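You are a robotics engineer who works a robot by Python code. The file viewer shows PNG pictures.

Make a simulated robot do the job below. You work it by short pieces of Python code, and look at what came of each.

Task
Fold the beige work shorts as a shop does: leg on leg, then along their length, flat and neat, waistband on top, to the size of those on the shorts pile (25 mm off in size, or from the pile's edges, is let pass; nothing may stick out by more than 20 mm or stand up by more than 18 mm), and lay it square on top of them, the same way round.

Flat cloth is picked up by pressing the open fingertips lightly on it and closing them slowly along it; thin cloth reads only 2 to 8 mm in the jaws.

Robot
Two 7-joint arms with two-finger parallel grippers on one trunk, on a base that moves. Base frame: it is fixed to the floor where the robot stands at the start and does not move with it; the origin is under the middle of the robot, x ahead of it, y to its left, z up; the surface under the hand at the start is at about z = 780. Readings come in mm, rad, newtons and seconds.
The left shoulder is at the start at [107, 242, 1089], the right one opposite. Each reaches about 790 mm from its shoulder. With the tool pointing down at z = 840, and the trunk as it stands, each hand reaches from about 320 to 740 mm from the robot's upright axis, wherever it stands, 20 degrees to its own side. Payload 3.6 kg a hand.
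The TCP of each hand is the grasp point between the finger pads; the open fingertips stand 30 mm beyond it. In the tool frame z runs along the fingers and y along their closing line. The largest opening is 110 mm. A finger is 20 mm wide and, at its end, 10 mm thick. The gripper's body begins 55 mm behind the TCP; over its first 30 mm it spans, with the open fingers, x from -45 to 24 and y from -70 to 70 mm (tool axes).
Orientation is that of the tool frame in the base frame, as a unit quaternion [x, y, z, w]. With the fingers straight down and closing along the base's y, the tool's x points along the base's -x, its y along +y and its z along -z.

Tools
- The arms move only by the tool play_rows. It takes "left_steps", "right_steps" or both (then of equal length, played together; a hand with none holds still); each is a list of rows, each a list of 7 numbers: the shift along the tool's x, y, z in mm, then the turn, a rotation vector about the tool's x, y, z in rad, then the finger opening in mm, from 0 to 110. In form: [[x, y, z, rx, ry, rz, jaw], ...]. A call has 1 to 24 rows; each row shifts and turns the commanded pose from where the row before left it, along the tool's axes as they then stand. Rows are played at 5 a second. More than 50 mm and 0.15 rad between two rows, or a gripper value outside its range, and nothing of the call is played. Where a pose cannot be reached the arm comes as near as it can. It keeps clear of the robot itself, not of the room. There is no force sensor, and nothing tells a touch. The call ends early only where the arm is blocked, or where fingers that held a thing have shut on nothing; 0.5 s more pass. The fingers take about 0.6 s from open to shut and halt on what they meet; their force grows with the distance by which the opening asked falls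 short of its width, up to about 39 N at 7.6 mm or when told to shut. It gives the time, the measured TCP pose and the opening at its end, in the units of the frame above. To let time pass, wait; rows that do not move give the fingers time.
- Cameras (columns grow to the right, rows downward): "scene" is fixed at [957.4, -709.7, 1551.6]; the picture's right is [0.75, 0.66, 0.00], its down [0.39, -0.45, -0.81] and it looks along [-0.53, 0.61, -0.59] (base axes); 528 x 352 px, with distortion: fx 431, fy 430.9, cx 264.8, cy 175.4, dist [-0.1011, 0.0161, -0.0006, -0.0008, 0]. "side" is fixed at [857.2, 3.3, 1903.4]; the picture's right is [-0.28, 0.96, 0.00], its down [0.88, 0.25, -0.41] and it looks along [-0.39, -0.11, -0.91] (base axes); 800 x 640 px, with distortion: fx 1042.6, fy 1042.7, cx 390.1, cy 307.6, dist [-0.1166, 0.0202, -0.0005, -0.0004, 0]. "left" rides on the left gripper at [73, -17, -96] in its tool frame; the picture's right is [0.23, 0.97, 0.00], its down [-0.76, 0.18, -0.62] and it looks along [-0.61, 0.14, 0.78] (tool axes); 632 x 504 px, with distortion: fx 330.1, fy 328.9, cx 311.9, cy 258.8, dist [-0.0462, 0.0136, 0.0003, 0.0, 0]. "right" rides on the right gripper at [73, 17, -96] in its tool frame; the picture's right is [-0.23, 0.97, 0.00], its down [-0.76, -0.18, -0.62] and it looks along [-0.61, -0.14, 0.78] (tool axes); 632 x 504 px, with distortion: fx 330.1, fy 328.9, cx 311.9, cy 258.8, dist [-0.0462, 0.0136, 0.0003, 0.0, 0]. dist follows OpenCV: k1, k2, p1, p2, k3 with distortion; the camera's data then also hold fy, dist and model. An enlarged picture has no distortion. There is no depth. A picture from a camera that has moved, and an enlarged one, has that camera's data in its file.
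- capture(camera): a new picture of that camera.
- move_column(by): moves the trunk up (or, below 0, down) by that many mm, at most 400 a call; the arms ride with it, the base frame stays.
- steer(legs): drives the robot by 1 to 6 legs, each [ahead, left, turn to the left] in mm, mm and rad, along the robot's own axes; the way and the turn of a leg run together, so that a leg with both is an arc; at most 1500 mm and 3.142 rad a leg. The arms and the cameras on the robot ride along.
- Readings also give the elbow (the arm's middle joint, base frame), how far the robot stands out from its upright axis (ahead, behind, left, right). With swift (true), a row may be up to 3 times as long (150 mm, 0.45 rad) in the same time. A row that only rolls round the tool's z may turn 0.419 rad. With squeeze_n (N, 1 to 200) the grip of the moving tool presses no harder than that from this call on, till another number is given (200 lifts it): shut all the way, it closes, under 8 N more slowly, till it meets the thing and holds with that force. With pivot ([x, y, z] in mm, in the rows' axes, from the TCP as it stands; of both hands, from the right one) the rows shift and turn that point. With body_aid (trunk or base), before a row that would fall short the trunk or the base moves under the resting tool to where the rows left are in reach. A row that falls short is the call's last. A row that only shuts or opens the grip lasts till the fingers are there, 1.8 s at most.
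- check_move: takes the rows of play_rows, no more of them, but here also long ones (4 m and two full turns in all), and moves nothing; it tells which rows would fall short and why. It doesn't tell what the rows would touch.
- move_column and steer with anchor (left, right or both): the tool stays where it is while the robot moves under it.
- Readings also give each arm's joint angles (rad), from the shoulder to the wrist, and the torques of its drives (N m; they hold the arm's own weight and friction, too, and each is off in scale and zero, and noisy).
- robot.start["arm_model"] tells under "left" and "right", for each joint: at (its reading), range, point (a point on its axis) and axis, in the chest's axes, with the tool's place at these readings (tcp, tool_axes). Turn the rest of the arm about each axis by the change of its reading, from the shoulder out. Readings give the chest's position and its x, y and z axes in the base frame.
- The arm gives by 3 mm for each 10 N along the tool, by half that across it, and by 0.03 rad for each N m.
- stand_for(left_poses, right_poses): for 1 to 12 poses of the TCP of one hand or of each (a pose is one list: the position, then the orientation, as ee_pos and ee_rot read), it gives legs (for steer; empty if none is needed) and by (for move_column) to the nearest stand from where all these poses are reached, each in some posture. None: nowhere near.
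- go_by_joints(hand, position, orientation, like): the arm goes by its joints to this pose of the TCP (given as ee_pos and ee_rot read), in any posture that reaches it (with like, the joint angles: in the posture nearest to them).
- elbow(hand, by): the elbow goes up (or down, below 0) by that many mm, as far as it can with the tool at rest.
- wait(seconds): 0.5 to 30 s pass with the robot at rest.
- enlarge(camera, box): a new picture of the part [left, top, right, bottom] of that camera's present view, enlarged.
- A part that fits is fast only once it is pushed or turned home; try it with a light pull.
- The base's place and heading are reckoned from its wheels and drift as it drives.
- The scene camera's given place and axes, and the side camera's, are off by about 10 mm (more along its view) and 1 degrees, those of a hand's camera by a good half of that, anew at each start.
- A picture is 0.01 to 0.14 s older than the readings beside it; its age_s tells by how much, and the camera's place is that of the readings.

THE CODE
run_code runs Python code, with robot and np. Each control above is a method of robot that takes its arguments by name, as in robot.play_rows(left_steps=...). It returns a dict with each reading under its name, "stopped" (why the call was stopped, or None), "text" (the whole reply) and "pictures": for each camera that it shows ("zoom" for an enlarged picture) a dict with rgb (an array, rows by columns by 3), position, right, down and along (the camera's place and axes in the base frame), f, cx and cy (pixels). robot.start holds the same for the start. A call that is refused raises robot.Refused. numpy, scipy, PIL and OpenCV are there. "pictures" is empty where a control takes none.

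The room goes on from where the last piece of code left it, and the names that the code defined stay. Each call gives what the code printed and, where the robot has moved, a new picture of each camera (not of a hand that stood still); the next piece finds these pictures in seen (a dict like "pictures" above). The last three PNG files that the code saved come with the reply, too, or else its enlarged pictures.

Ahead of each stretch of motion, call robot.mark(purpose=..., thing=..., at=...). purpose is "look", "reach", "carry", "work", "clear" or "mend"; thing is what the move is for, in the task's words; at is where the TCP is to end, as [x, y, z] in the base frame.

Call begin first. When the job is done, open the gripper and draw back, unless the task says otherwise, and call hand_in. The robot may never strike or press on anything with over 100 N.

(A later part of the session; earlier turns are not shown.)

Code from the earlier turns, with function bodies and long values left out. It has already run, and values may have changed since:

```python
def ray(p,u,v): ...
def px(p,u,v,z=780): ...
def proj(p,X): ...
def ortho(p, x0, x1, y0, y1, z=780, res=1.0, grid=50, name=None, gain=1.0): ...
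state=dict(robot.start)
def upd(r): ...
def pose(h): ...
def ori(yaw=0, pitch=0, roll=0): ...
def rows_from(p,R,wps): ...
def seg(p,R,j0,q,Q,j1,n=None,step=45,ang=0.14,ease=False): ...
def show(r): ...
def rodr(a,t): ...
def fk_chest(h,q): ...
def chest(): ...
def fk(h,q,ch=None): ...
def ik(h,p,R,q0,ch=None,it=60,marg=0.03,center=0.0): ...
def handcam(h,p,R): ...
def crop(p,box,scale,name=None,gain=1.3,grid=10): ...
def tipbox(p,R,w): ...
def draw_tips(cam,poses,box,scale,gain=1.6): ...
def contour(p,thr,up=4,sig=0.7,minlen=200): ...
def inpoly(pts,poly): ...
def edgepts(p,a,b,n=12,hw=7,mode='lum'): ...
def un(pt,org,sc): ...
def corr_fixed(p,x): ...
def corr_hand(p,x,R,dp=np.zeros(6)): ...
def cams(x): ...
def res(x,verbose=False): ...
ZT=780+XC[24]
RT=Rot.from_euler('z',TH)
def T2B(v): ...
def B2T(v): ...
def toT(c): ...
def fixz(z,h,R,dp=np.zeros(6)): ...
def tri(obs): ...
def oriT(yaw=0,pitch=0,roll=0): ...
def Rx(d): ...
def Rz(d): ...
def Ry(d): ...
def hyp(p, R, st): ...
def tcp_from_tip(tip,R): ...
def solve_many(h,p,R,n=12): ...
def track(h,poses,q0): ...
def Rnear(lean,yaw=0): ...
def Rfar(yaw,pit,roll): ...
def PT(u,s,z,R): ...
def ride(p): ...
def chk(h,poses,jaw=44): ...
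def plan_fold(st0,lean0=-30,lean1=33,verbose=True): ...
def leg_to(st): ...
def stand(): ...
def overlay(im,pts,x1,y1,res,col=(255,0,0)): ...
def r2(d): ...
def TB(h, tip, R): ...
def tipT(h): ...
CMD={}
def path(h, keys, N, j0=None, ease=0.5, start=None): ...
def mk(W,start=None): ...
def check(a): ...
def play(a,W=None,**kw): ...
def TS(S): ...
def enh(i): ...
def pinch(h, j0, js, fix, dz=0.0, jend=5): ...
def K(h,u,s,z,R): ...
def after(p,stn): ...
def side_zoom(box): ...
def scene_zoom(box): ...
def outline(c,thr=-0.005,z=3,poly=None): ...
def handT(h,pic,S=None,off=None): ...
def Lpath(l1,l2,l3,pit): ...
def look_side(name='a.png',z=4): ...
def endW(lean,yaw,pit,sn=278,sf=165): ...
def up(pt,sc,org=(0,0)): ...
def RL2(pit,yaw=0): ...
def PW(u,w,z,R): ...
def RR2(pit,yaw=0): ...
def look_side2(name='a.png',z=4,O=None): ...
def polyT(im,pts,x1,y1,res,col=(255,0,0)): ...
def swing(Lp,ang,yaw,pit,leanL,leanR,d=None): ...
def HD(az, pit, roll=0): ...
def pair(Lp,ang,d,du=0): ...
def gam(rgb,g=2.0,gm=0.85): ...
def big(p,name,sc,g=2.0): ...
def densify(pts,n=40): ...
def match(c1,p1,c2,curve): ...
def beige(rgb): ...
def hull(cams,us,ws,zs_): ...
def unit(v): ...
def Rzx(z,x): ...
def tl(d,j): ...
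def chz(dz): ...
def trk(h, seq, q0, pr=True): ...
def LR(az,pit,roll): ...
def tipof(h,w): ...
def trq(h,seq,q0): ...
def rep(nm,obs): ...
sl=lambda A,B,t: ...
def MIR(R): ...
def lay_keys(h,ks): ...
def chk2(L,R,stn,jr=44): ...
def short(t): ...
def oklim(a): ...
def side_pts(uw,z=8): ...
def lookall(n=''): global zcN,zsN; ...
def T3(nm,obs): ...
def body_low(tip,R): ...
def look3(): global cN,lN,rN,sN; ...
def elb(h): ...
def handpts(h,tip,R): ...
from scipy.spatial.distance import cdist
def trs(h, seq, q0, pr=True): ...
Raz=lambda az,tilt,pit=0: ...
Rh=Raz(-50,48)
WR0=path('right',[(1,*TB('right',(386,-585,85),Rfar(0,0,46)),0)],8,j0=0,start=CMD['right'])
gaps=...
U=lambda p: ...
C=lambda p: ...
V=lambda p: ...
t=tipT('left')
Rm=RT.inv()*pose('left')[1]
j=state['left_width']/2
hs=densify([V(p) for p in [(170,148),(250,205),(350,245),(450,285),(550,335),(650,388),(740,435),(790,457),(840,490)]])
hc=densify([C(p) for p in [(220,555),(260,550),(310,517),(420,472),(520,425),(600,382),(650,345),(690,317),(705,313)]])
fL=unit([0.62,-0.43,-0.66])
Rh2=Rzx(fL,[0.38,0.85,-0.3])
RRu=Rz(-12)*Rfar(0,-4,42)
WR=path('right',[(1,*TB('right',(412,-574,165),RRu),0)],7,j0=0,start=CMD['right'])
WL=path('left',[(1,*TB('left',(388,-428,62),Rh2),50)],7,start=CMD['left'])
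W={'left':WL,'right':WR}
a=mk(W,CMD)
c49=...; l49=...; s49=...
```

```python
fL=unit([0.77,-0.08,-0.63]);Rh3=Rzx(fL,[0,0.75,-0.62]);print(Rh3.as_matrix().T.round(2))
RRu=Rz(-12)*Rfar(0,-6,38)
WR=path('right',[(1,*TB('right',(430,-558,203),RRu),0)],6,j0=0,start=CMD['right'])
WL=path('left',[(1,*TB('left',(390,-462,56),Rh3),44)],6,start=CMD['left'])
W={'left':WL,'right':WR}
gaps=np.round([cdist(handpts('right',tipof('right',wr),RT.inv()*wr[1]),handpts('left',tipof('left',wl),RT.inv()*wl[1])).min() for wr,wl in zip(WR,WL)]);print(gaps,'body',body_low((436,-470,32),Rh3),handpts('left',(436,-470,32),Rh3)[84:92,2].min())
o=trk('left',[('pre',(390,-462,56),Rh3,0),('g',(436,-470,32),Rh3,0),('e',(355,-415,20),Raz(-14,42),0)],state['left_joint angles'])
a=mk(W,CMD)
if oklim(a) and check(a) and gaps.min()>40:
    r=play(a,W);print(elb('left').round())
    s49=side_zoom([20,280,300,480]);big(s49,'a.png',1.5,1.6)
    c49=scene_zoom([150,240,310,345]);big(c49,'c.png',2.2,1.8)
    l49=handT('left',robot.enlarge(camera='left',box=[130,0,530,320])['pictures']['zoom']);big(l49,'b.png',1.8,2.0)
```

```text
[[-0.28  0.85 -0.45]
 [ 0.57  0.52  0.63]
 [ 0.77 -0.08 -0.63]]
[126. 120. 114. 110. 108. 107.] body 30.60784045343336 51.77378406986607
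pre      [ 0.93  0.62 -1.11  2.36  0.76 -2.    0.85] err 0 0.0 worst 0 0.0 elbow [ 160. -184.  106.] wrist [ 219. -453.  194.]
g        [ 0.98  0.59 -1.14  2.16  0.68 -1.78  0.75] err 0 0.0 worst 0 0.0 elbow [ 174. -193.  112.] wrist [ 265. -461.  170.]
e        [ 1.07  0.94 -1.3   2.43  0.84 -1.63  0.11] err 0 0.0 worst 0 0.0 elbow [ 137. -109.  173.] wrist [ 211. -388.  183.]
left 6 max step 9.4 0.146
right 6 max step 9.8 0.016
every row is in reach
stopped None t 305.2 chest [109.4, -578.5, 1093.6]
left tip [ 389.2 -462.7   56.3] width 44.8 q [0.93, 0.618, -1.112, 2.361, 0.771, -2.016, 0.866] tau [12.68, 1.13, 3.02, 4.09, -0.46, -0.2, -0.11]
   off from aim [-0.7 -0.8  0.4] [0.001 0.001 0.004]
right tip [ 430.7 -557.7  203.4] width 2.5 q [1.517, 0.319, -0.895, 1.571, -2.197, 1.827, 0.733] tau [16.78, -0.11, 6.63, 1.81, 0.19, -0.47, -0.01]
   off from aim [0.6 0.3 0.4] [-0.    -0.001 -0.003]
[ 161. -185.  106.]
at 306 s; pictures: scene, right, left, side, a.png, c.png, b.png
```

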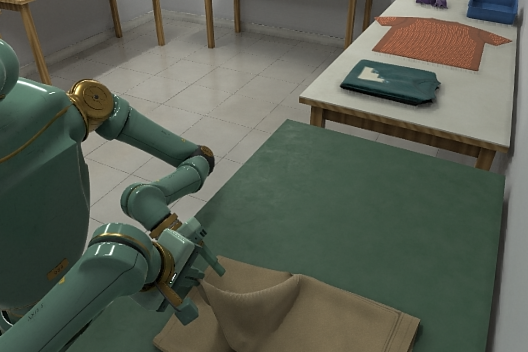

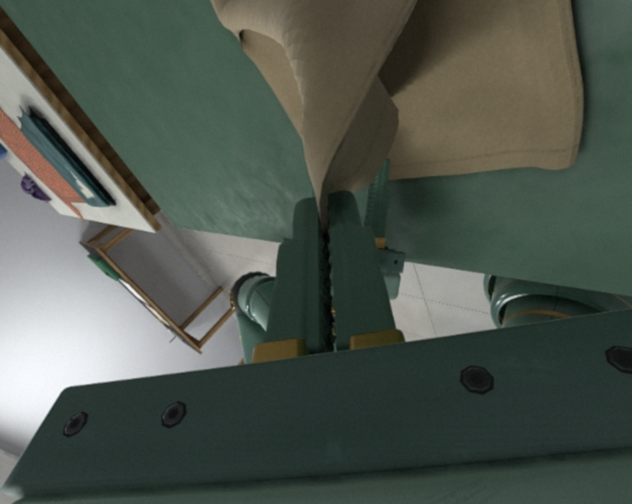

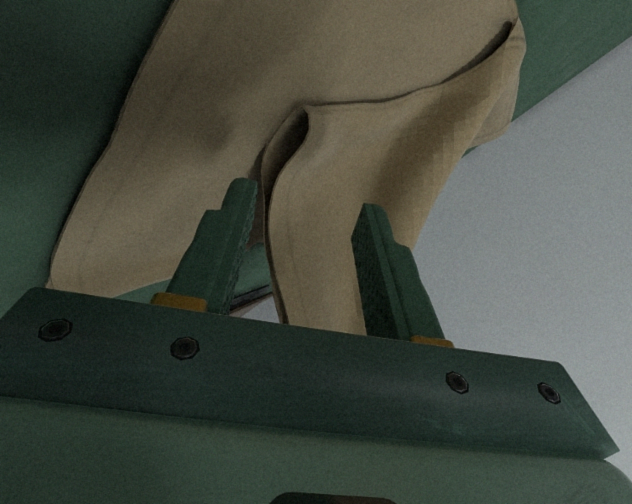

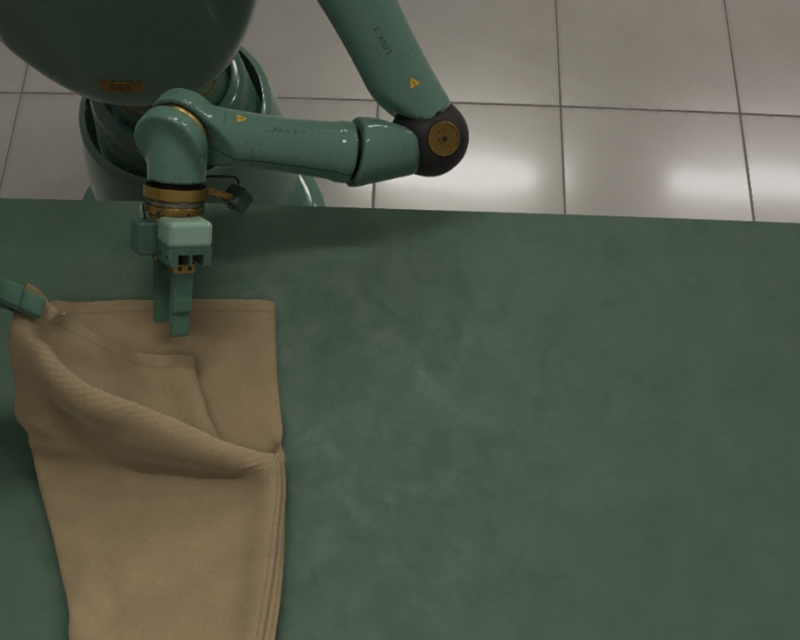

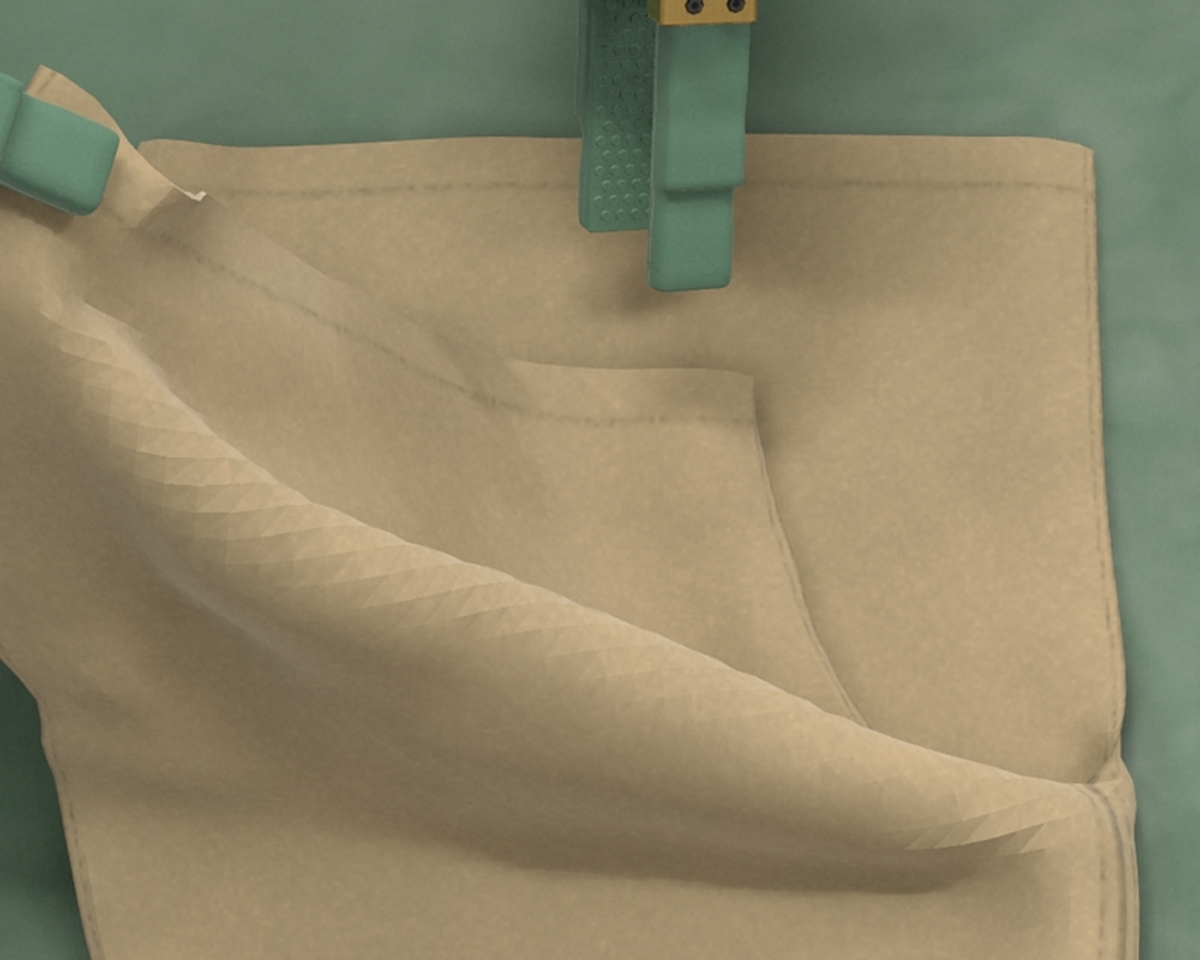

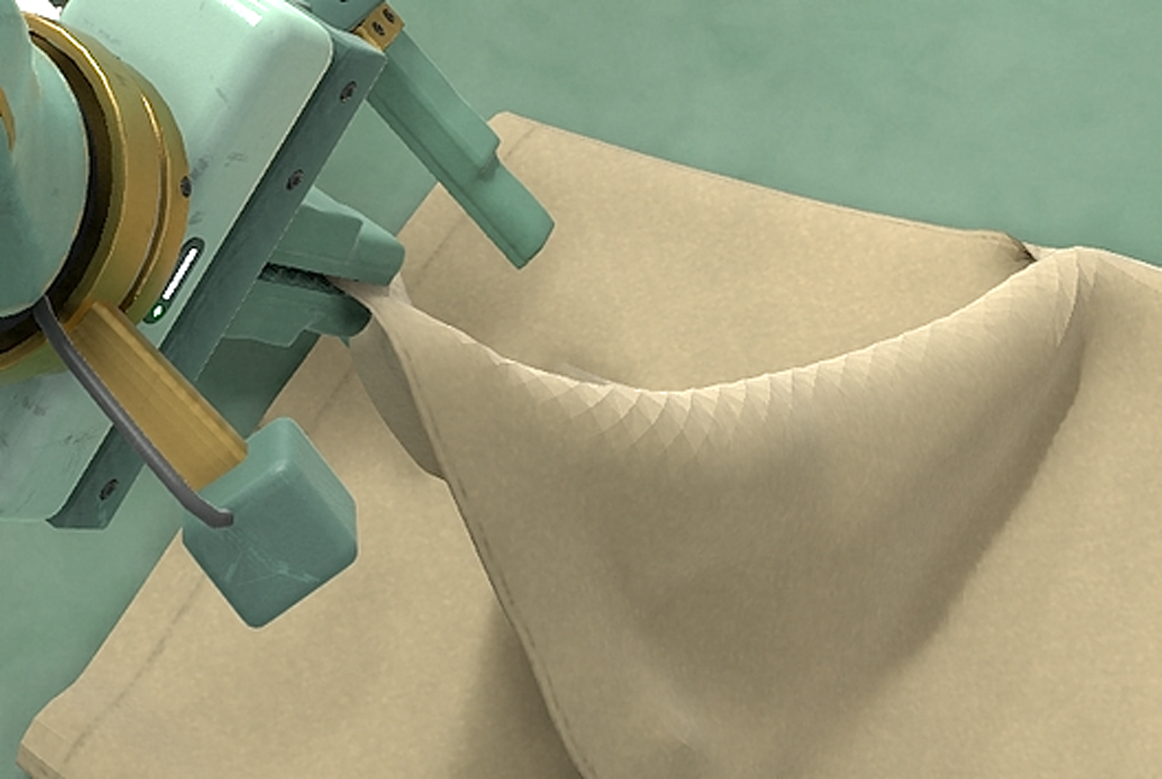

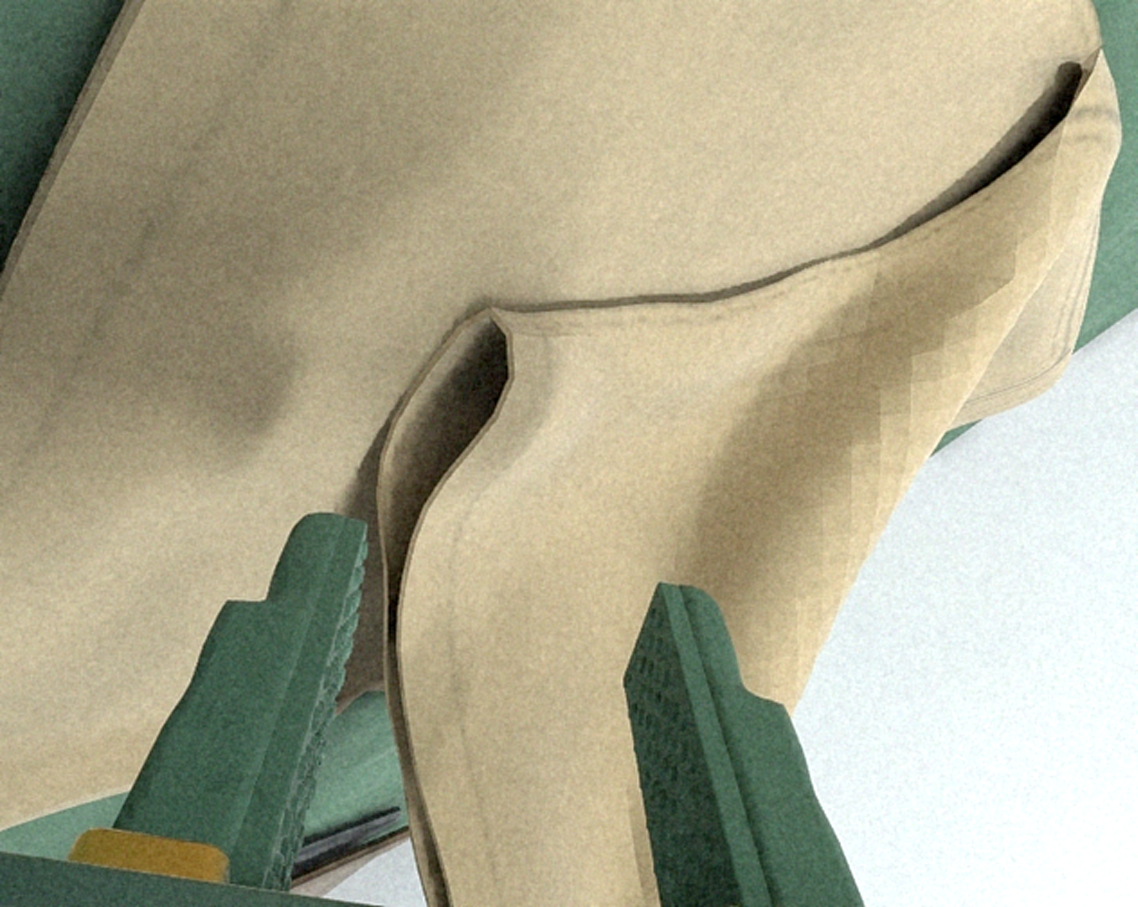

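```python
U=lambda p:up(p,1.8);V=lambda p:up(p,1.5)
t=tipT('left');Rm=RT.inv()*pose('left')[1];j=state['left_width']/2
for nm,o in(('-y far',[10,-j,0]),('-y near',[-10,-j,0]),('+y far',[10,j,0]),('+y near',[-10,j,0])):
    X=t+Rm.apply(o);print(nm,X.round(),(proj(l49,X+[0,0,ZT])*1.8).round(),(proj(s49,X+[0,0,ZT])*1.5).round())
T3('up far',[(l49,U((660,584))),(s49,V((728,287)))])
T3('up near',[(l49,U((624,680))),(s49,V((652,289)))])
T3('corner',[(l49,U((493,310))),(s49,V((753,378)))])
hs=densify([V(p) for p in [(753,378),(710,369),(620,370),(560,366),(510,358),(470,343),(400,312),(330,272),(260,228),(215,200)]])
for nm,pts in(('top',[(510,340),(510,385),(490,425),(450,470),(420,525),(403,600),(402,680),(412,780),(440,890)]),('low',[(460,330),(420,375),(385,435),(378,490),(384,570),(388,680),(400,780),(420,890)])):
    for p in pts:
        b=match(l49,U(p),s49,hs);print(nm,p,(b[1]-[0,0,ZT]).round(),round(b[0],1))
print('on B',[px(l49,*U(p),z=ZT+4).round()[:2] for p in [(493,310),(460,330),(420,375),(385,435)]])
```

```text
-y far [ 374. -466.   38.] [375. 531.] [665. 221.]
-y near [ 379. -483.   47.] [358. 641.] [593. 225.]
+y far [ 399. -442.   66.] [659. 591.] [722. 271.]
+y near [ 405. -459.   75.] [621. 692.] [648. 275.]
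up far [ 403. -442.   64.] [3.4, 2.4]
up near [ 408. -459.   73.] [0.7, 0.5]
corner [ 407. -443.    7.] [2.0, 1.6]
top (510, 340) [ 408. -444.   13.] 0.4
top (510, 385) [ 409. -448.   18.] 0.4
top (490, 425) [ 410. -455.   21.] 0.5
top (450, 470) [ 410. -467.   21.] 0.1
top (420, 525) [ 412. -480.   24.] 0.5
top (403, 600) [ 414. -493.   33.] 0.1
top (402, 680) [ 416. -505.   45.] 0.3
top (412, 780) [ 417. -516.   63.] 0.4
top (440, 890) [ 418. -526.   86.] 0.5
low (460, 330) [ 405. -449.    6.] 0.3
low (420, 375) [ 404. -460.    7.] 0.3
low (385, 435) [ 406. -473.    9.] 0.3
low (378, 490) [ 408. -482.   15.] 0.3
low (384, 570) [ 412. -492.   26.] 0.3
low (388, 680) [ 415. -507.   43.] 0.1
low (400, 780) [ 415. -518.   62.] 0.5
low (420, 890) [ 416. -529.   84.] 0.3
on B [array([ 412., -444.]), array([ 409., -450.]), array([ 409., -462.]), array([ 415., -477.])]
at 306 s; pictures: none, as the robot has not moved
```

```python
G=np.array([429,-488,30.5])
trk('left',[('g',G,Rh3,0)],state['left_joint angles'])
W1=path('left',[(0.45,*TB('left',(400,-486,39),Rh3),44),(0.75,*TB('left',(416,-489,33),Rh3),44),(1,*TB('left',G,Rh3),44)],8,start=CMD['left'],ease=0.3)
print([tipof('left',w).round() for w in W1])
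W={'left':W1+[(W1[-1][0],W1[-1][1],j) for j in (34,25,16,8,0,0)]}
a=mk(W,CMD)
if oklim(a) and check(a):
    r=play(a,W);print(elb('left').round())
    s49=side_zoom([20,280,300,480]);big(s49,'a.png',1.5,1.6)
    l49=handT('left',robot.enlarge(camera='left',box=[130,0,530,320])['pictures']['zoom']);big(l49,'b.png',1.8,2.0)
```

```text
g        [ 0.98  0.54 -1.17  2.15  0.67 -1.84  0.79] err 0 0.0 worst 0 0.0 elbow [ 178. -209.  105.] wrist [ 258. -479.  168.]
[array([ 391., -468.,   52.]), array([ 393., -476.,   47.]), array([ 397., -483.,   42.]), array([ 402., -487.,   38.]), array([ 410., -489.,   35.]), array([ 418., -489.,   33.]), array([ 424., -489.,   31.]), array([ 429., -488.,   30.])]
left 14 max step 9.1 0.0
every row is in reach
stopped None t 309.9 chest [109.5, -578.5, 1093.6]
left tip [ 429.2 -489.    30.6] width 2.7 q [0.972, 0.531, -1.159, 2.154, 0.67, -1.85, 0.787] tau [15.01, 1.35, 3.78, 4.27, -0.46, -0.13, -0.13]
   off from aim [ 0.2 -1.   0.2] [-0.004  0.001  0.004]
[ 178. -210.  104.]
at 310 s; pictures: scene, left, side, a.png, b.png
```

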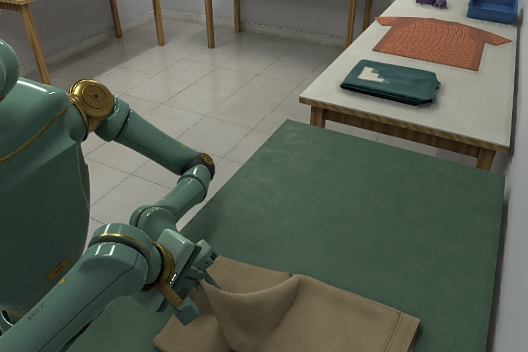

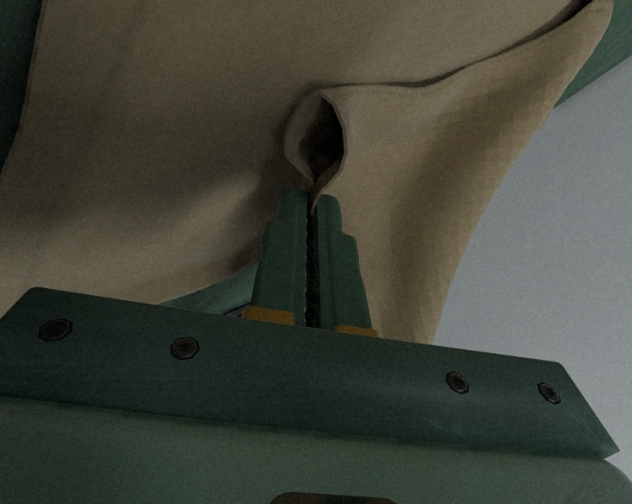

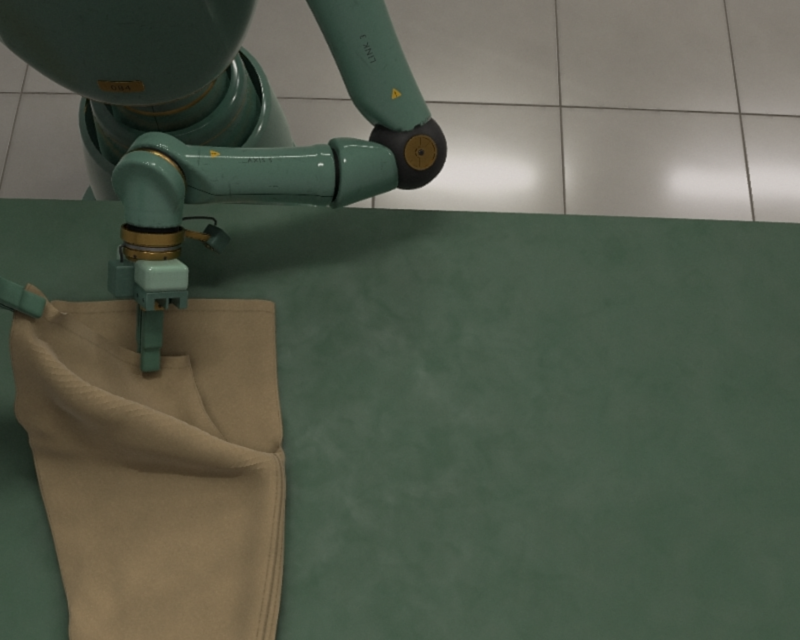

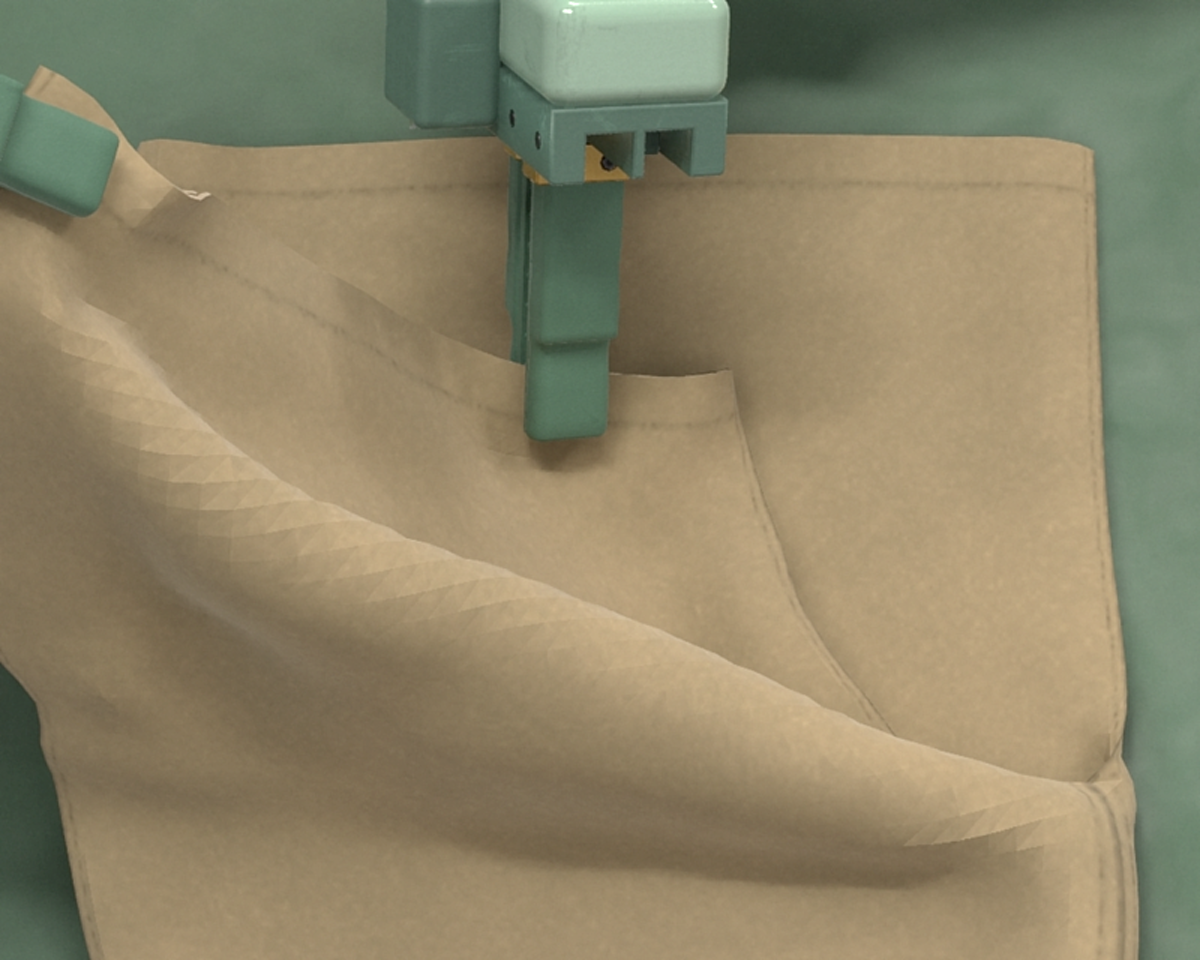

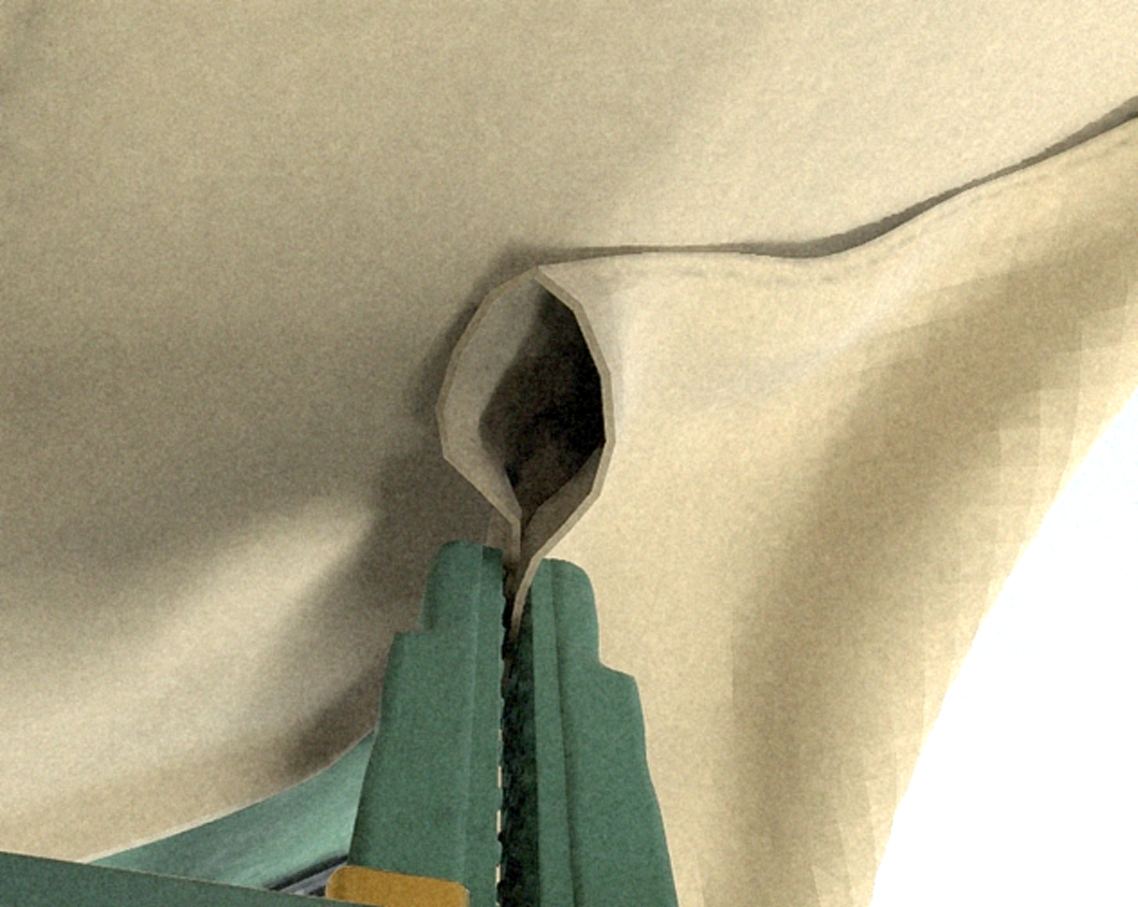

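```python
RLe=Raz(-12,44);RRe=Rfar(0,-12,44)
KL=[(0.35,(399,-455,66),sl(Rh3,RLe,0.6)),(0.7,(360,-411,58),sl(Rh3,RLe,1.0)),(1,(350,-406,30),RLe)]
KR=[(0.35,(406,-563,178),sl(RRu,RRe,0.35)),(0.7,(373,-581,108),sl(RRu,RRe,0.75)),(1,(363,-592,40),RRe)]
trk('right',[(str(t),p,R,0) for t,p,R in KR],state['right_joint angles'])
trk('left',[(str(t),p,R,0) for t,p,R in KL],state['left_joint angles'])
W={'right':path('right',[(t,*TB('right',p,R),0) for t,p,R in KR],14,j0=0,start=CMD['right'],ease=0.5),'left':path('left',[(t,*TB('left',p,R),0) for t,p,R in KL],14,j0=0,start=CMD['left'],ease=0.5)}
gaps=[]
for wr,wl in list(zip(W['right'],W['left']))[1::2]:
    a_,b_=tipof('right',wr),tipof('left',wl)
    d=cdist(handpts('right',a_,RT.inv()*wr[1]),handpts('left',b_,RT.inv()*wl[1])).min();gaps.append(d)
    print(a_.round(),b_.round(),'chord',np.linalg.norm(a_-b_).round(),'crotch',np.linalg.norm(a_-[508,-325,0]).round(),np.linalg.norm(b_-[508,-325,0]).round(),'gap',d.round())
a=mk(W,CMD)
robot.mark(purpose='mend',thing='beige work shorts: lay the top leg on the lower leg',at=list(map(float,W['left'][-1][0])))
if oklim(a) and check(a) and min(gaps)>40:
    r=play(a,W);print(elb('left').round(),elb('right').round())
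    lookall()
    sN=side_zoom([0,270,310,480]);big(sN,'b.png',1.5,1.6)
```

```text
0.35     [ 1.46  0.38 -0.93  1.64 -2.08  1.75  0.68] err 0 0.0 worst 0 0.0 elbow [ 270. -923.  218.] wrist [ 420. -711.  346.]
0.7      [ 1.32  0.5  -1.01  1.72 -1.94  1.6   0.57] err 0 0.0 worst 0 0.0 elbow [ 243. -957.  184.] wrist [ 408. -734.  269.]
1        [ 1.23  0.54 -1.1   1.66 -1.86  1.48  0.39] err 0 0.0 worst 0 0.0 elbow [ 226. -967.  162.] wrist [ 411. -747.  196.]
0.35     [ 1.12  0.72 -1.19  2.34  0.94 -1.87  0.46] err 0 0.0 worst 0 0.0 elbow [ 181. -159.  152.] wrist [ 239. -435.  215.]
0.7      [ 1.12  0.94 -1.23  2.48  0.96 -1.74  0.17] err 1 0.0 worst 1 0.0 elbow [ 145. -109.  182.] wrist [ 211. -388.  215.]
1        [ 1.04  0.97 -1.27  2.48  0.81 -1.67  0.16] err 0 0.0 worst 0 0.0 elbow [ 128. -103.  173.] wrist [ 200. -383.  187.]
[ 424. -558.  199.] [ 422. -480.   43.] chord 175.0 crotch 318.0 183.0 gap 77.0
[ 415. -560.  190.] [ 410. -468.   58.] chord 161.0 crotch 316.0 183.0 gap 71.0
[ 400. -565.  169.] [ 392. -447.   68.] chord 156.0 crotch 313.0 181.0 gap 80.0
[ 382. -575.  133.] [ 370. -422.   65.] chord 168.0 crotch 310.0 180.0 gap 111.0
[ 369. -584.   94.] [ 356. -407.   53.] chord 182.0 crotch 308.0 181.0 gap 139.0
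[ 365. -589.   62.] [ 351. -405.   40.] chord 186.0 crotch 307.0 180.0 gap 154.0
[ 363. -592.   40.] [ 350. -406.   30.] chord 187.0 crotch 306.0 180.0 gap 157.0
right 14 max step 22.1 0.033
left 14 max step 17.0 0.099
every row is in reach
stopped None t 313.2 chest [109.2, -578.6, 1094.1]
right tip [ 362.7 -591.6   40.3] width 2.5 q [1.103, 0.469, -0.908, 1.658, -2.051, 1.669, 0.33] tau [15.53, 1.05, 5.59, 2.44, 0.14, -0.18, -0.06]
   off from aim [-0.2  0.4  0.3] [0.    0.003 0.003]
left tip [ 349.7 -407.1   29.5] width 2.7 q [1.023, 0.967, -1.258, 2.48, 0.812, -1.674, 0.154] tau [10.99, 6.76, 3.29, 3.01, -0.51, -0.46, -0.26]
   off from aim [-0.3 -1.1 -0.5] [ 0.001 -0.    -0.003]
[ 127. -104.  170.] [ 215. -949.  131.]
at 313 s; pictures: scene, right, left, side, a.png, c.png, b.png
```

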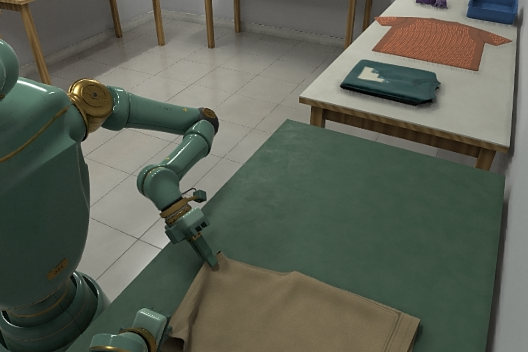

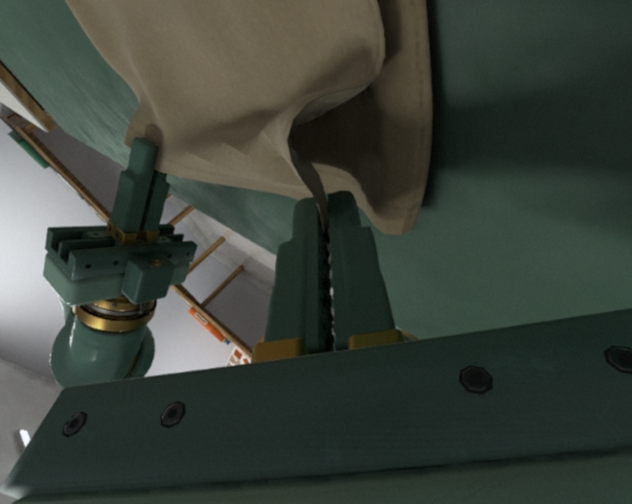

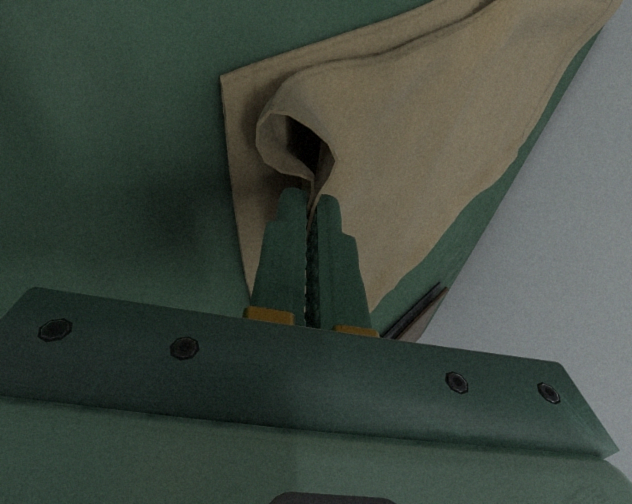

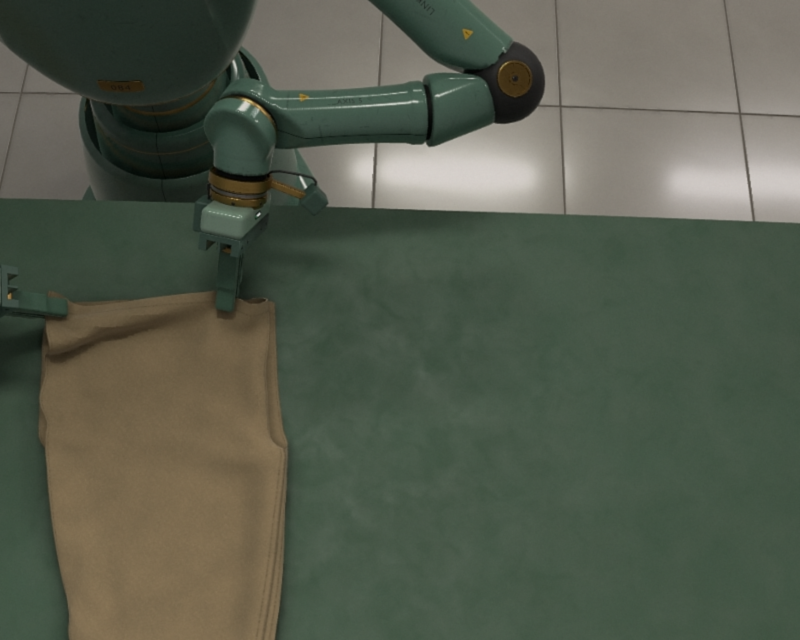

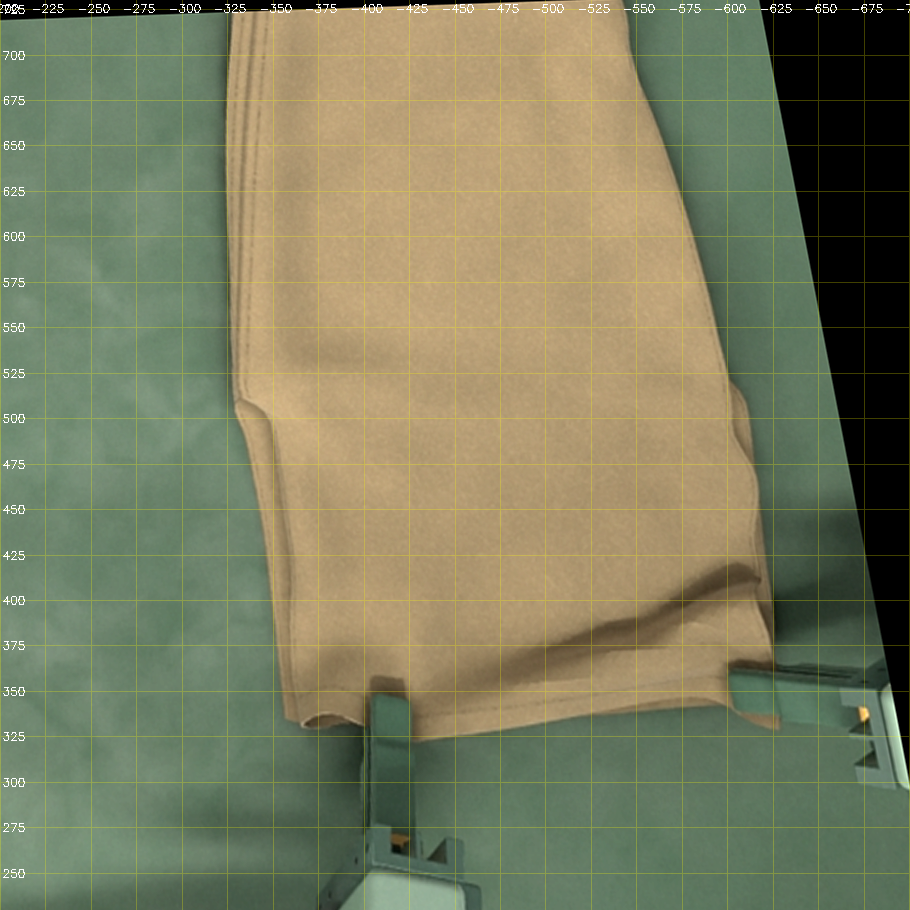

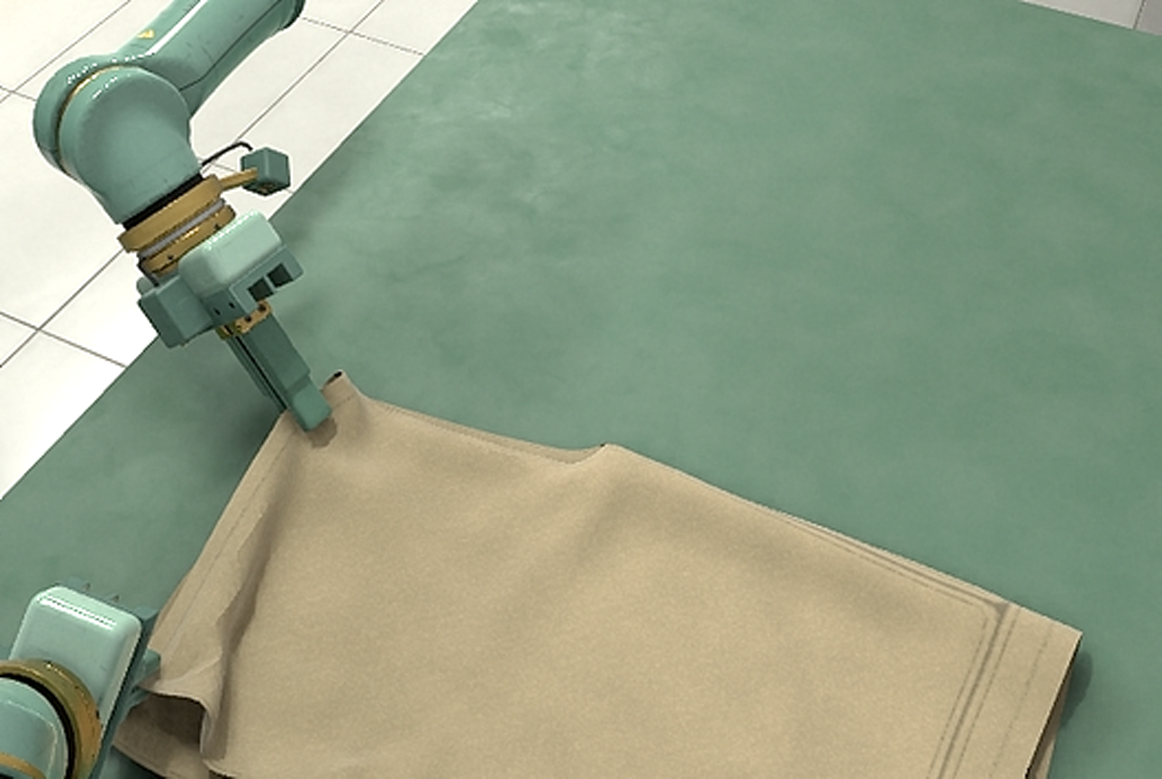

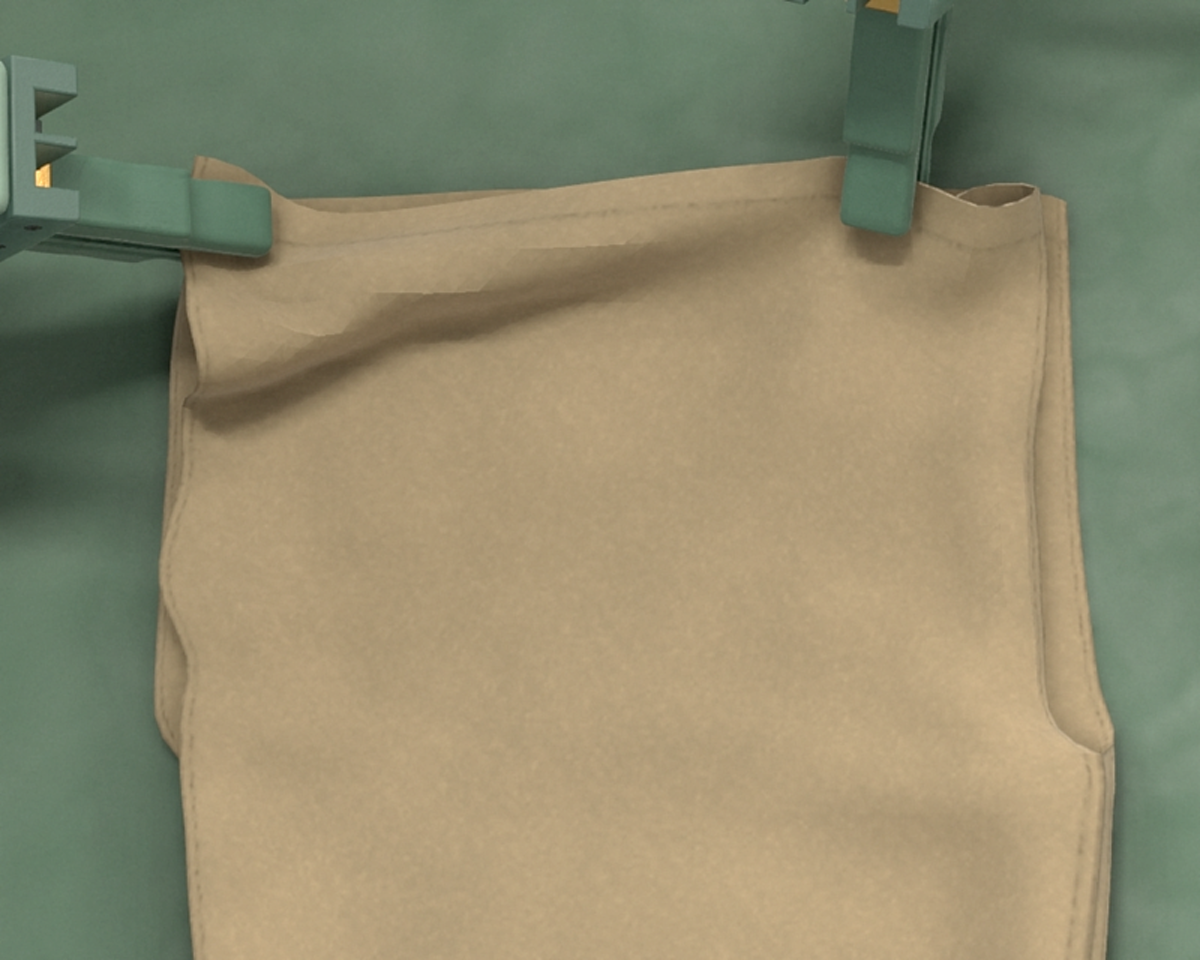

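```python
RLe=Raz(-14,44);RRe=Rfar(0,-12,45)
L1=path('left',[(1,*TB('left',(349,-407,16),RLe),0)],3,j0=0,start=CMD['left'])
R1_=path('right',[(1,*TB('right',(358,-597,21),RRe),0)],3,j0=0,start=CMD['right'])
pl,Ql=L1[-1][:2];pr,Qr=R1_[-1][:2]
L2=[(pl+Ql.apply([0,(j-3)/2,0]),Ql,j) for j in (12,22)]
R2=[(pr+Qr.apply([0,-(j-3)/2,0]),Qr,j) for j in (12,22)]
tl,tr=tipof('left',L2[-1]),tipof('right',R2[-1]);print(tl,tr)
L3=path('left',[(0.5,*TB('left',tl+[-27,3,4],Raz(-36,42)),24),(1,*TB('left',tl+[-22,20,60],Raz(-55,34)),24)],8,j0=22,start=L2[-1][:2],ease=0.3)
R3=path('right',[(0.5,*TB('right',tr+[3,-40,5],RRe),26),(1,*TB('right',tr+[30,-62,60],Rfar(0,0,44)),34)],8,j0=22,start=R2[-1][:2],ease=0.3)
W={'left':L1+L2+L3,'right':R1_+R2+R3}
a=mk(W,CMD)
robot.mark(purpose='mend',thing='beige work shorts: set the hem down and let go',at=list(map(float,W['left'][-1][0])))
if oklim(a) and check(a):
    r=play(a,W);print(elb('left').round(),elb('right').round())
    lookall()
    sN=side_zoom([0,270,310,480]);big(sN,'b.png',1.5,1.6)
```

```text
[ 355.631 -408.653   22.599] [ 358.    -590.282   27.718]
left 13 max step 17.5 0.109
right 13 max step 17.3 0.061
every row is in reach
stopped None t 316.4 chest [109.3, -578.4, 1093.9]
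left tip [ 333.3 -389.7   82.1] width 22.5 q [1.388, 1.244, -1.262, 2.346, 1.658, -1.18, -1.117] tau [11.44, 4.98, 4.65, 1.67, 0.02, 0.44, -0.16]
   off from aim [-0.3 -1.  -0.5] [-0.001  0.003 -0.001]
right tip [ 389.4 -651.8   87.7] width 34.0 q [1.091, 0.642, -0.771, 1.834, -2.079, 1.632, 0.422] tau [14.09, 1.7, 5.88, 2.35, 0.44, -0.34, -0.08]
   off from aim [ 1.5  0.5 -0. ] [0.    0.004 0.   ]
[ 99. -59. 263.] [ 195. -998.  148.]
at 316 s; pictures: scene, right, left, side, a.png, c.png, b.png
```

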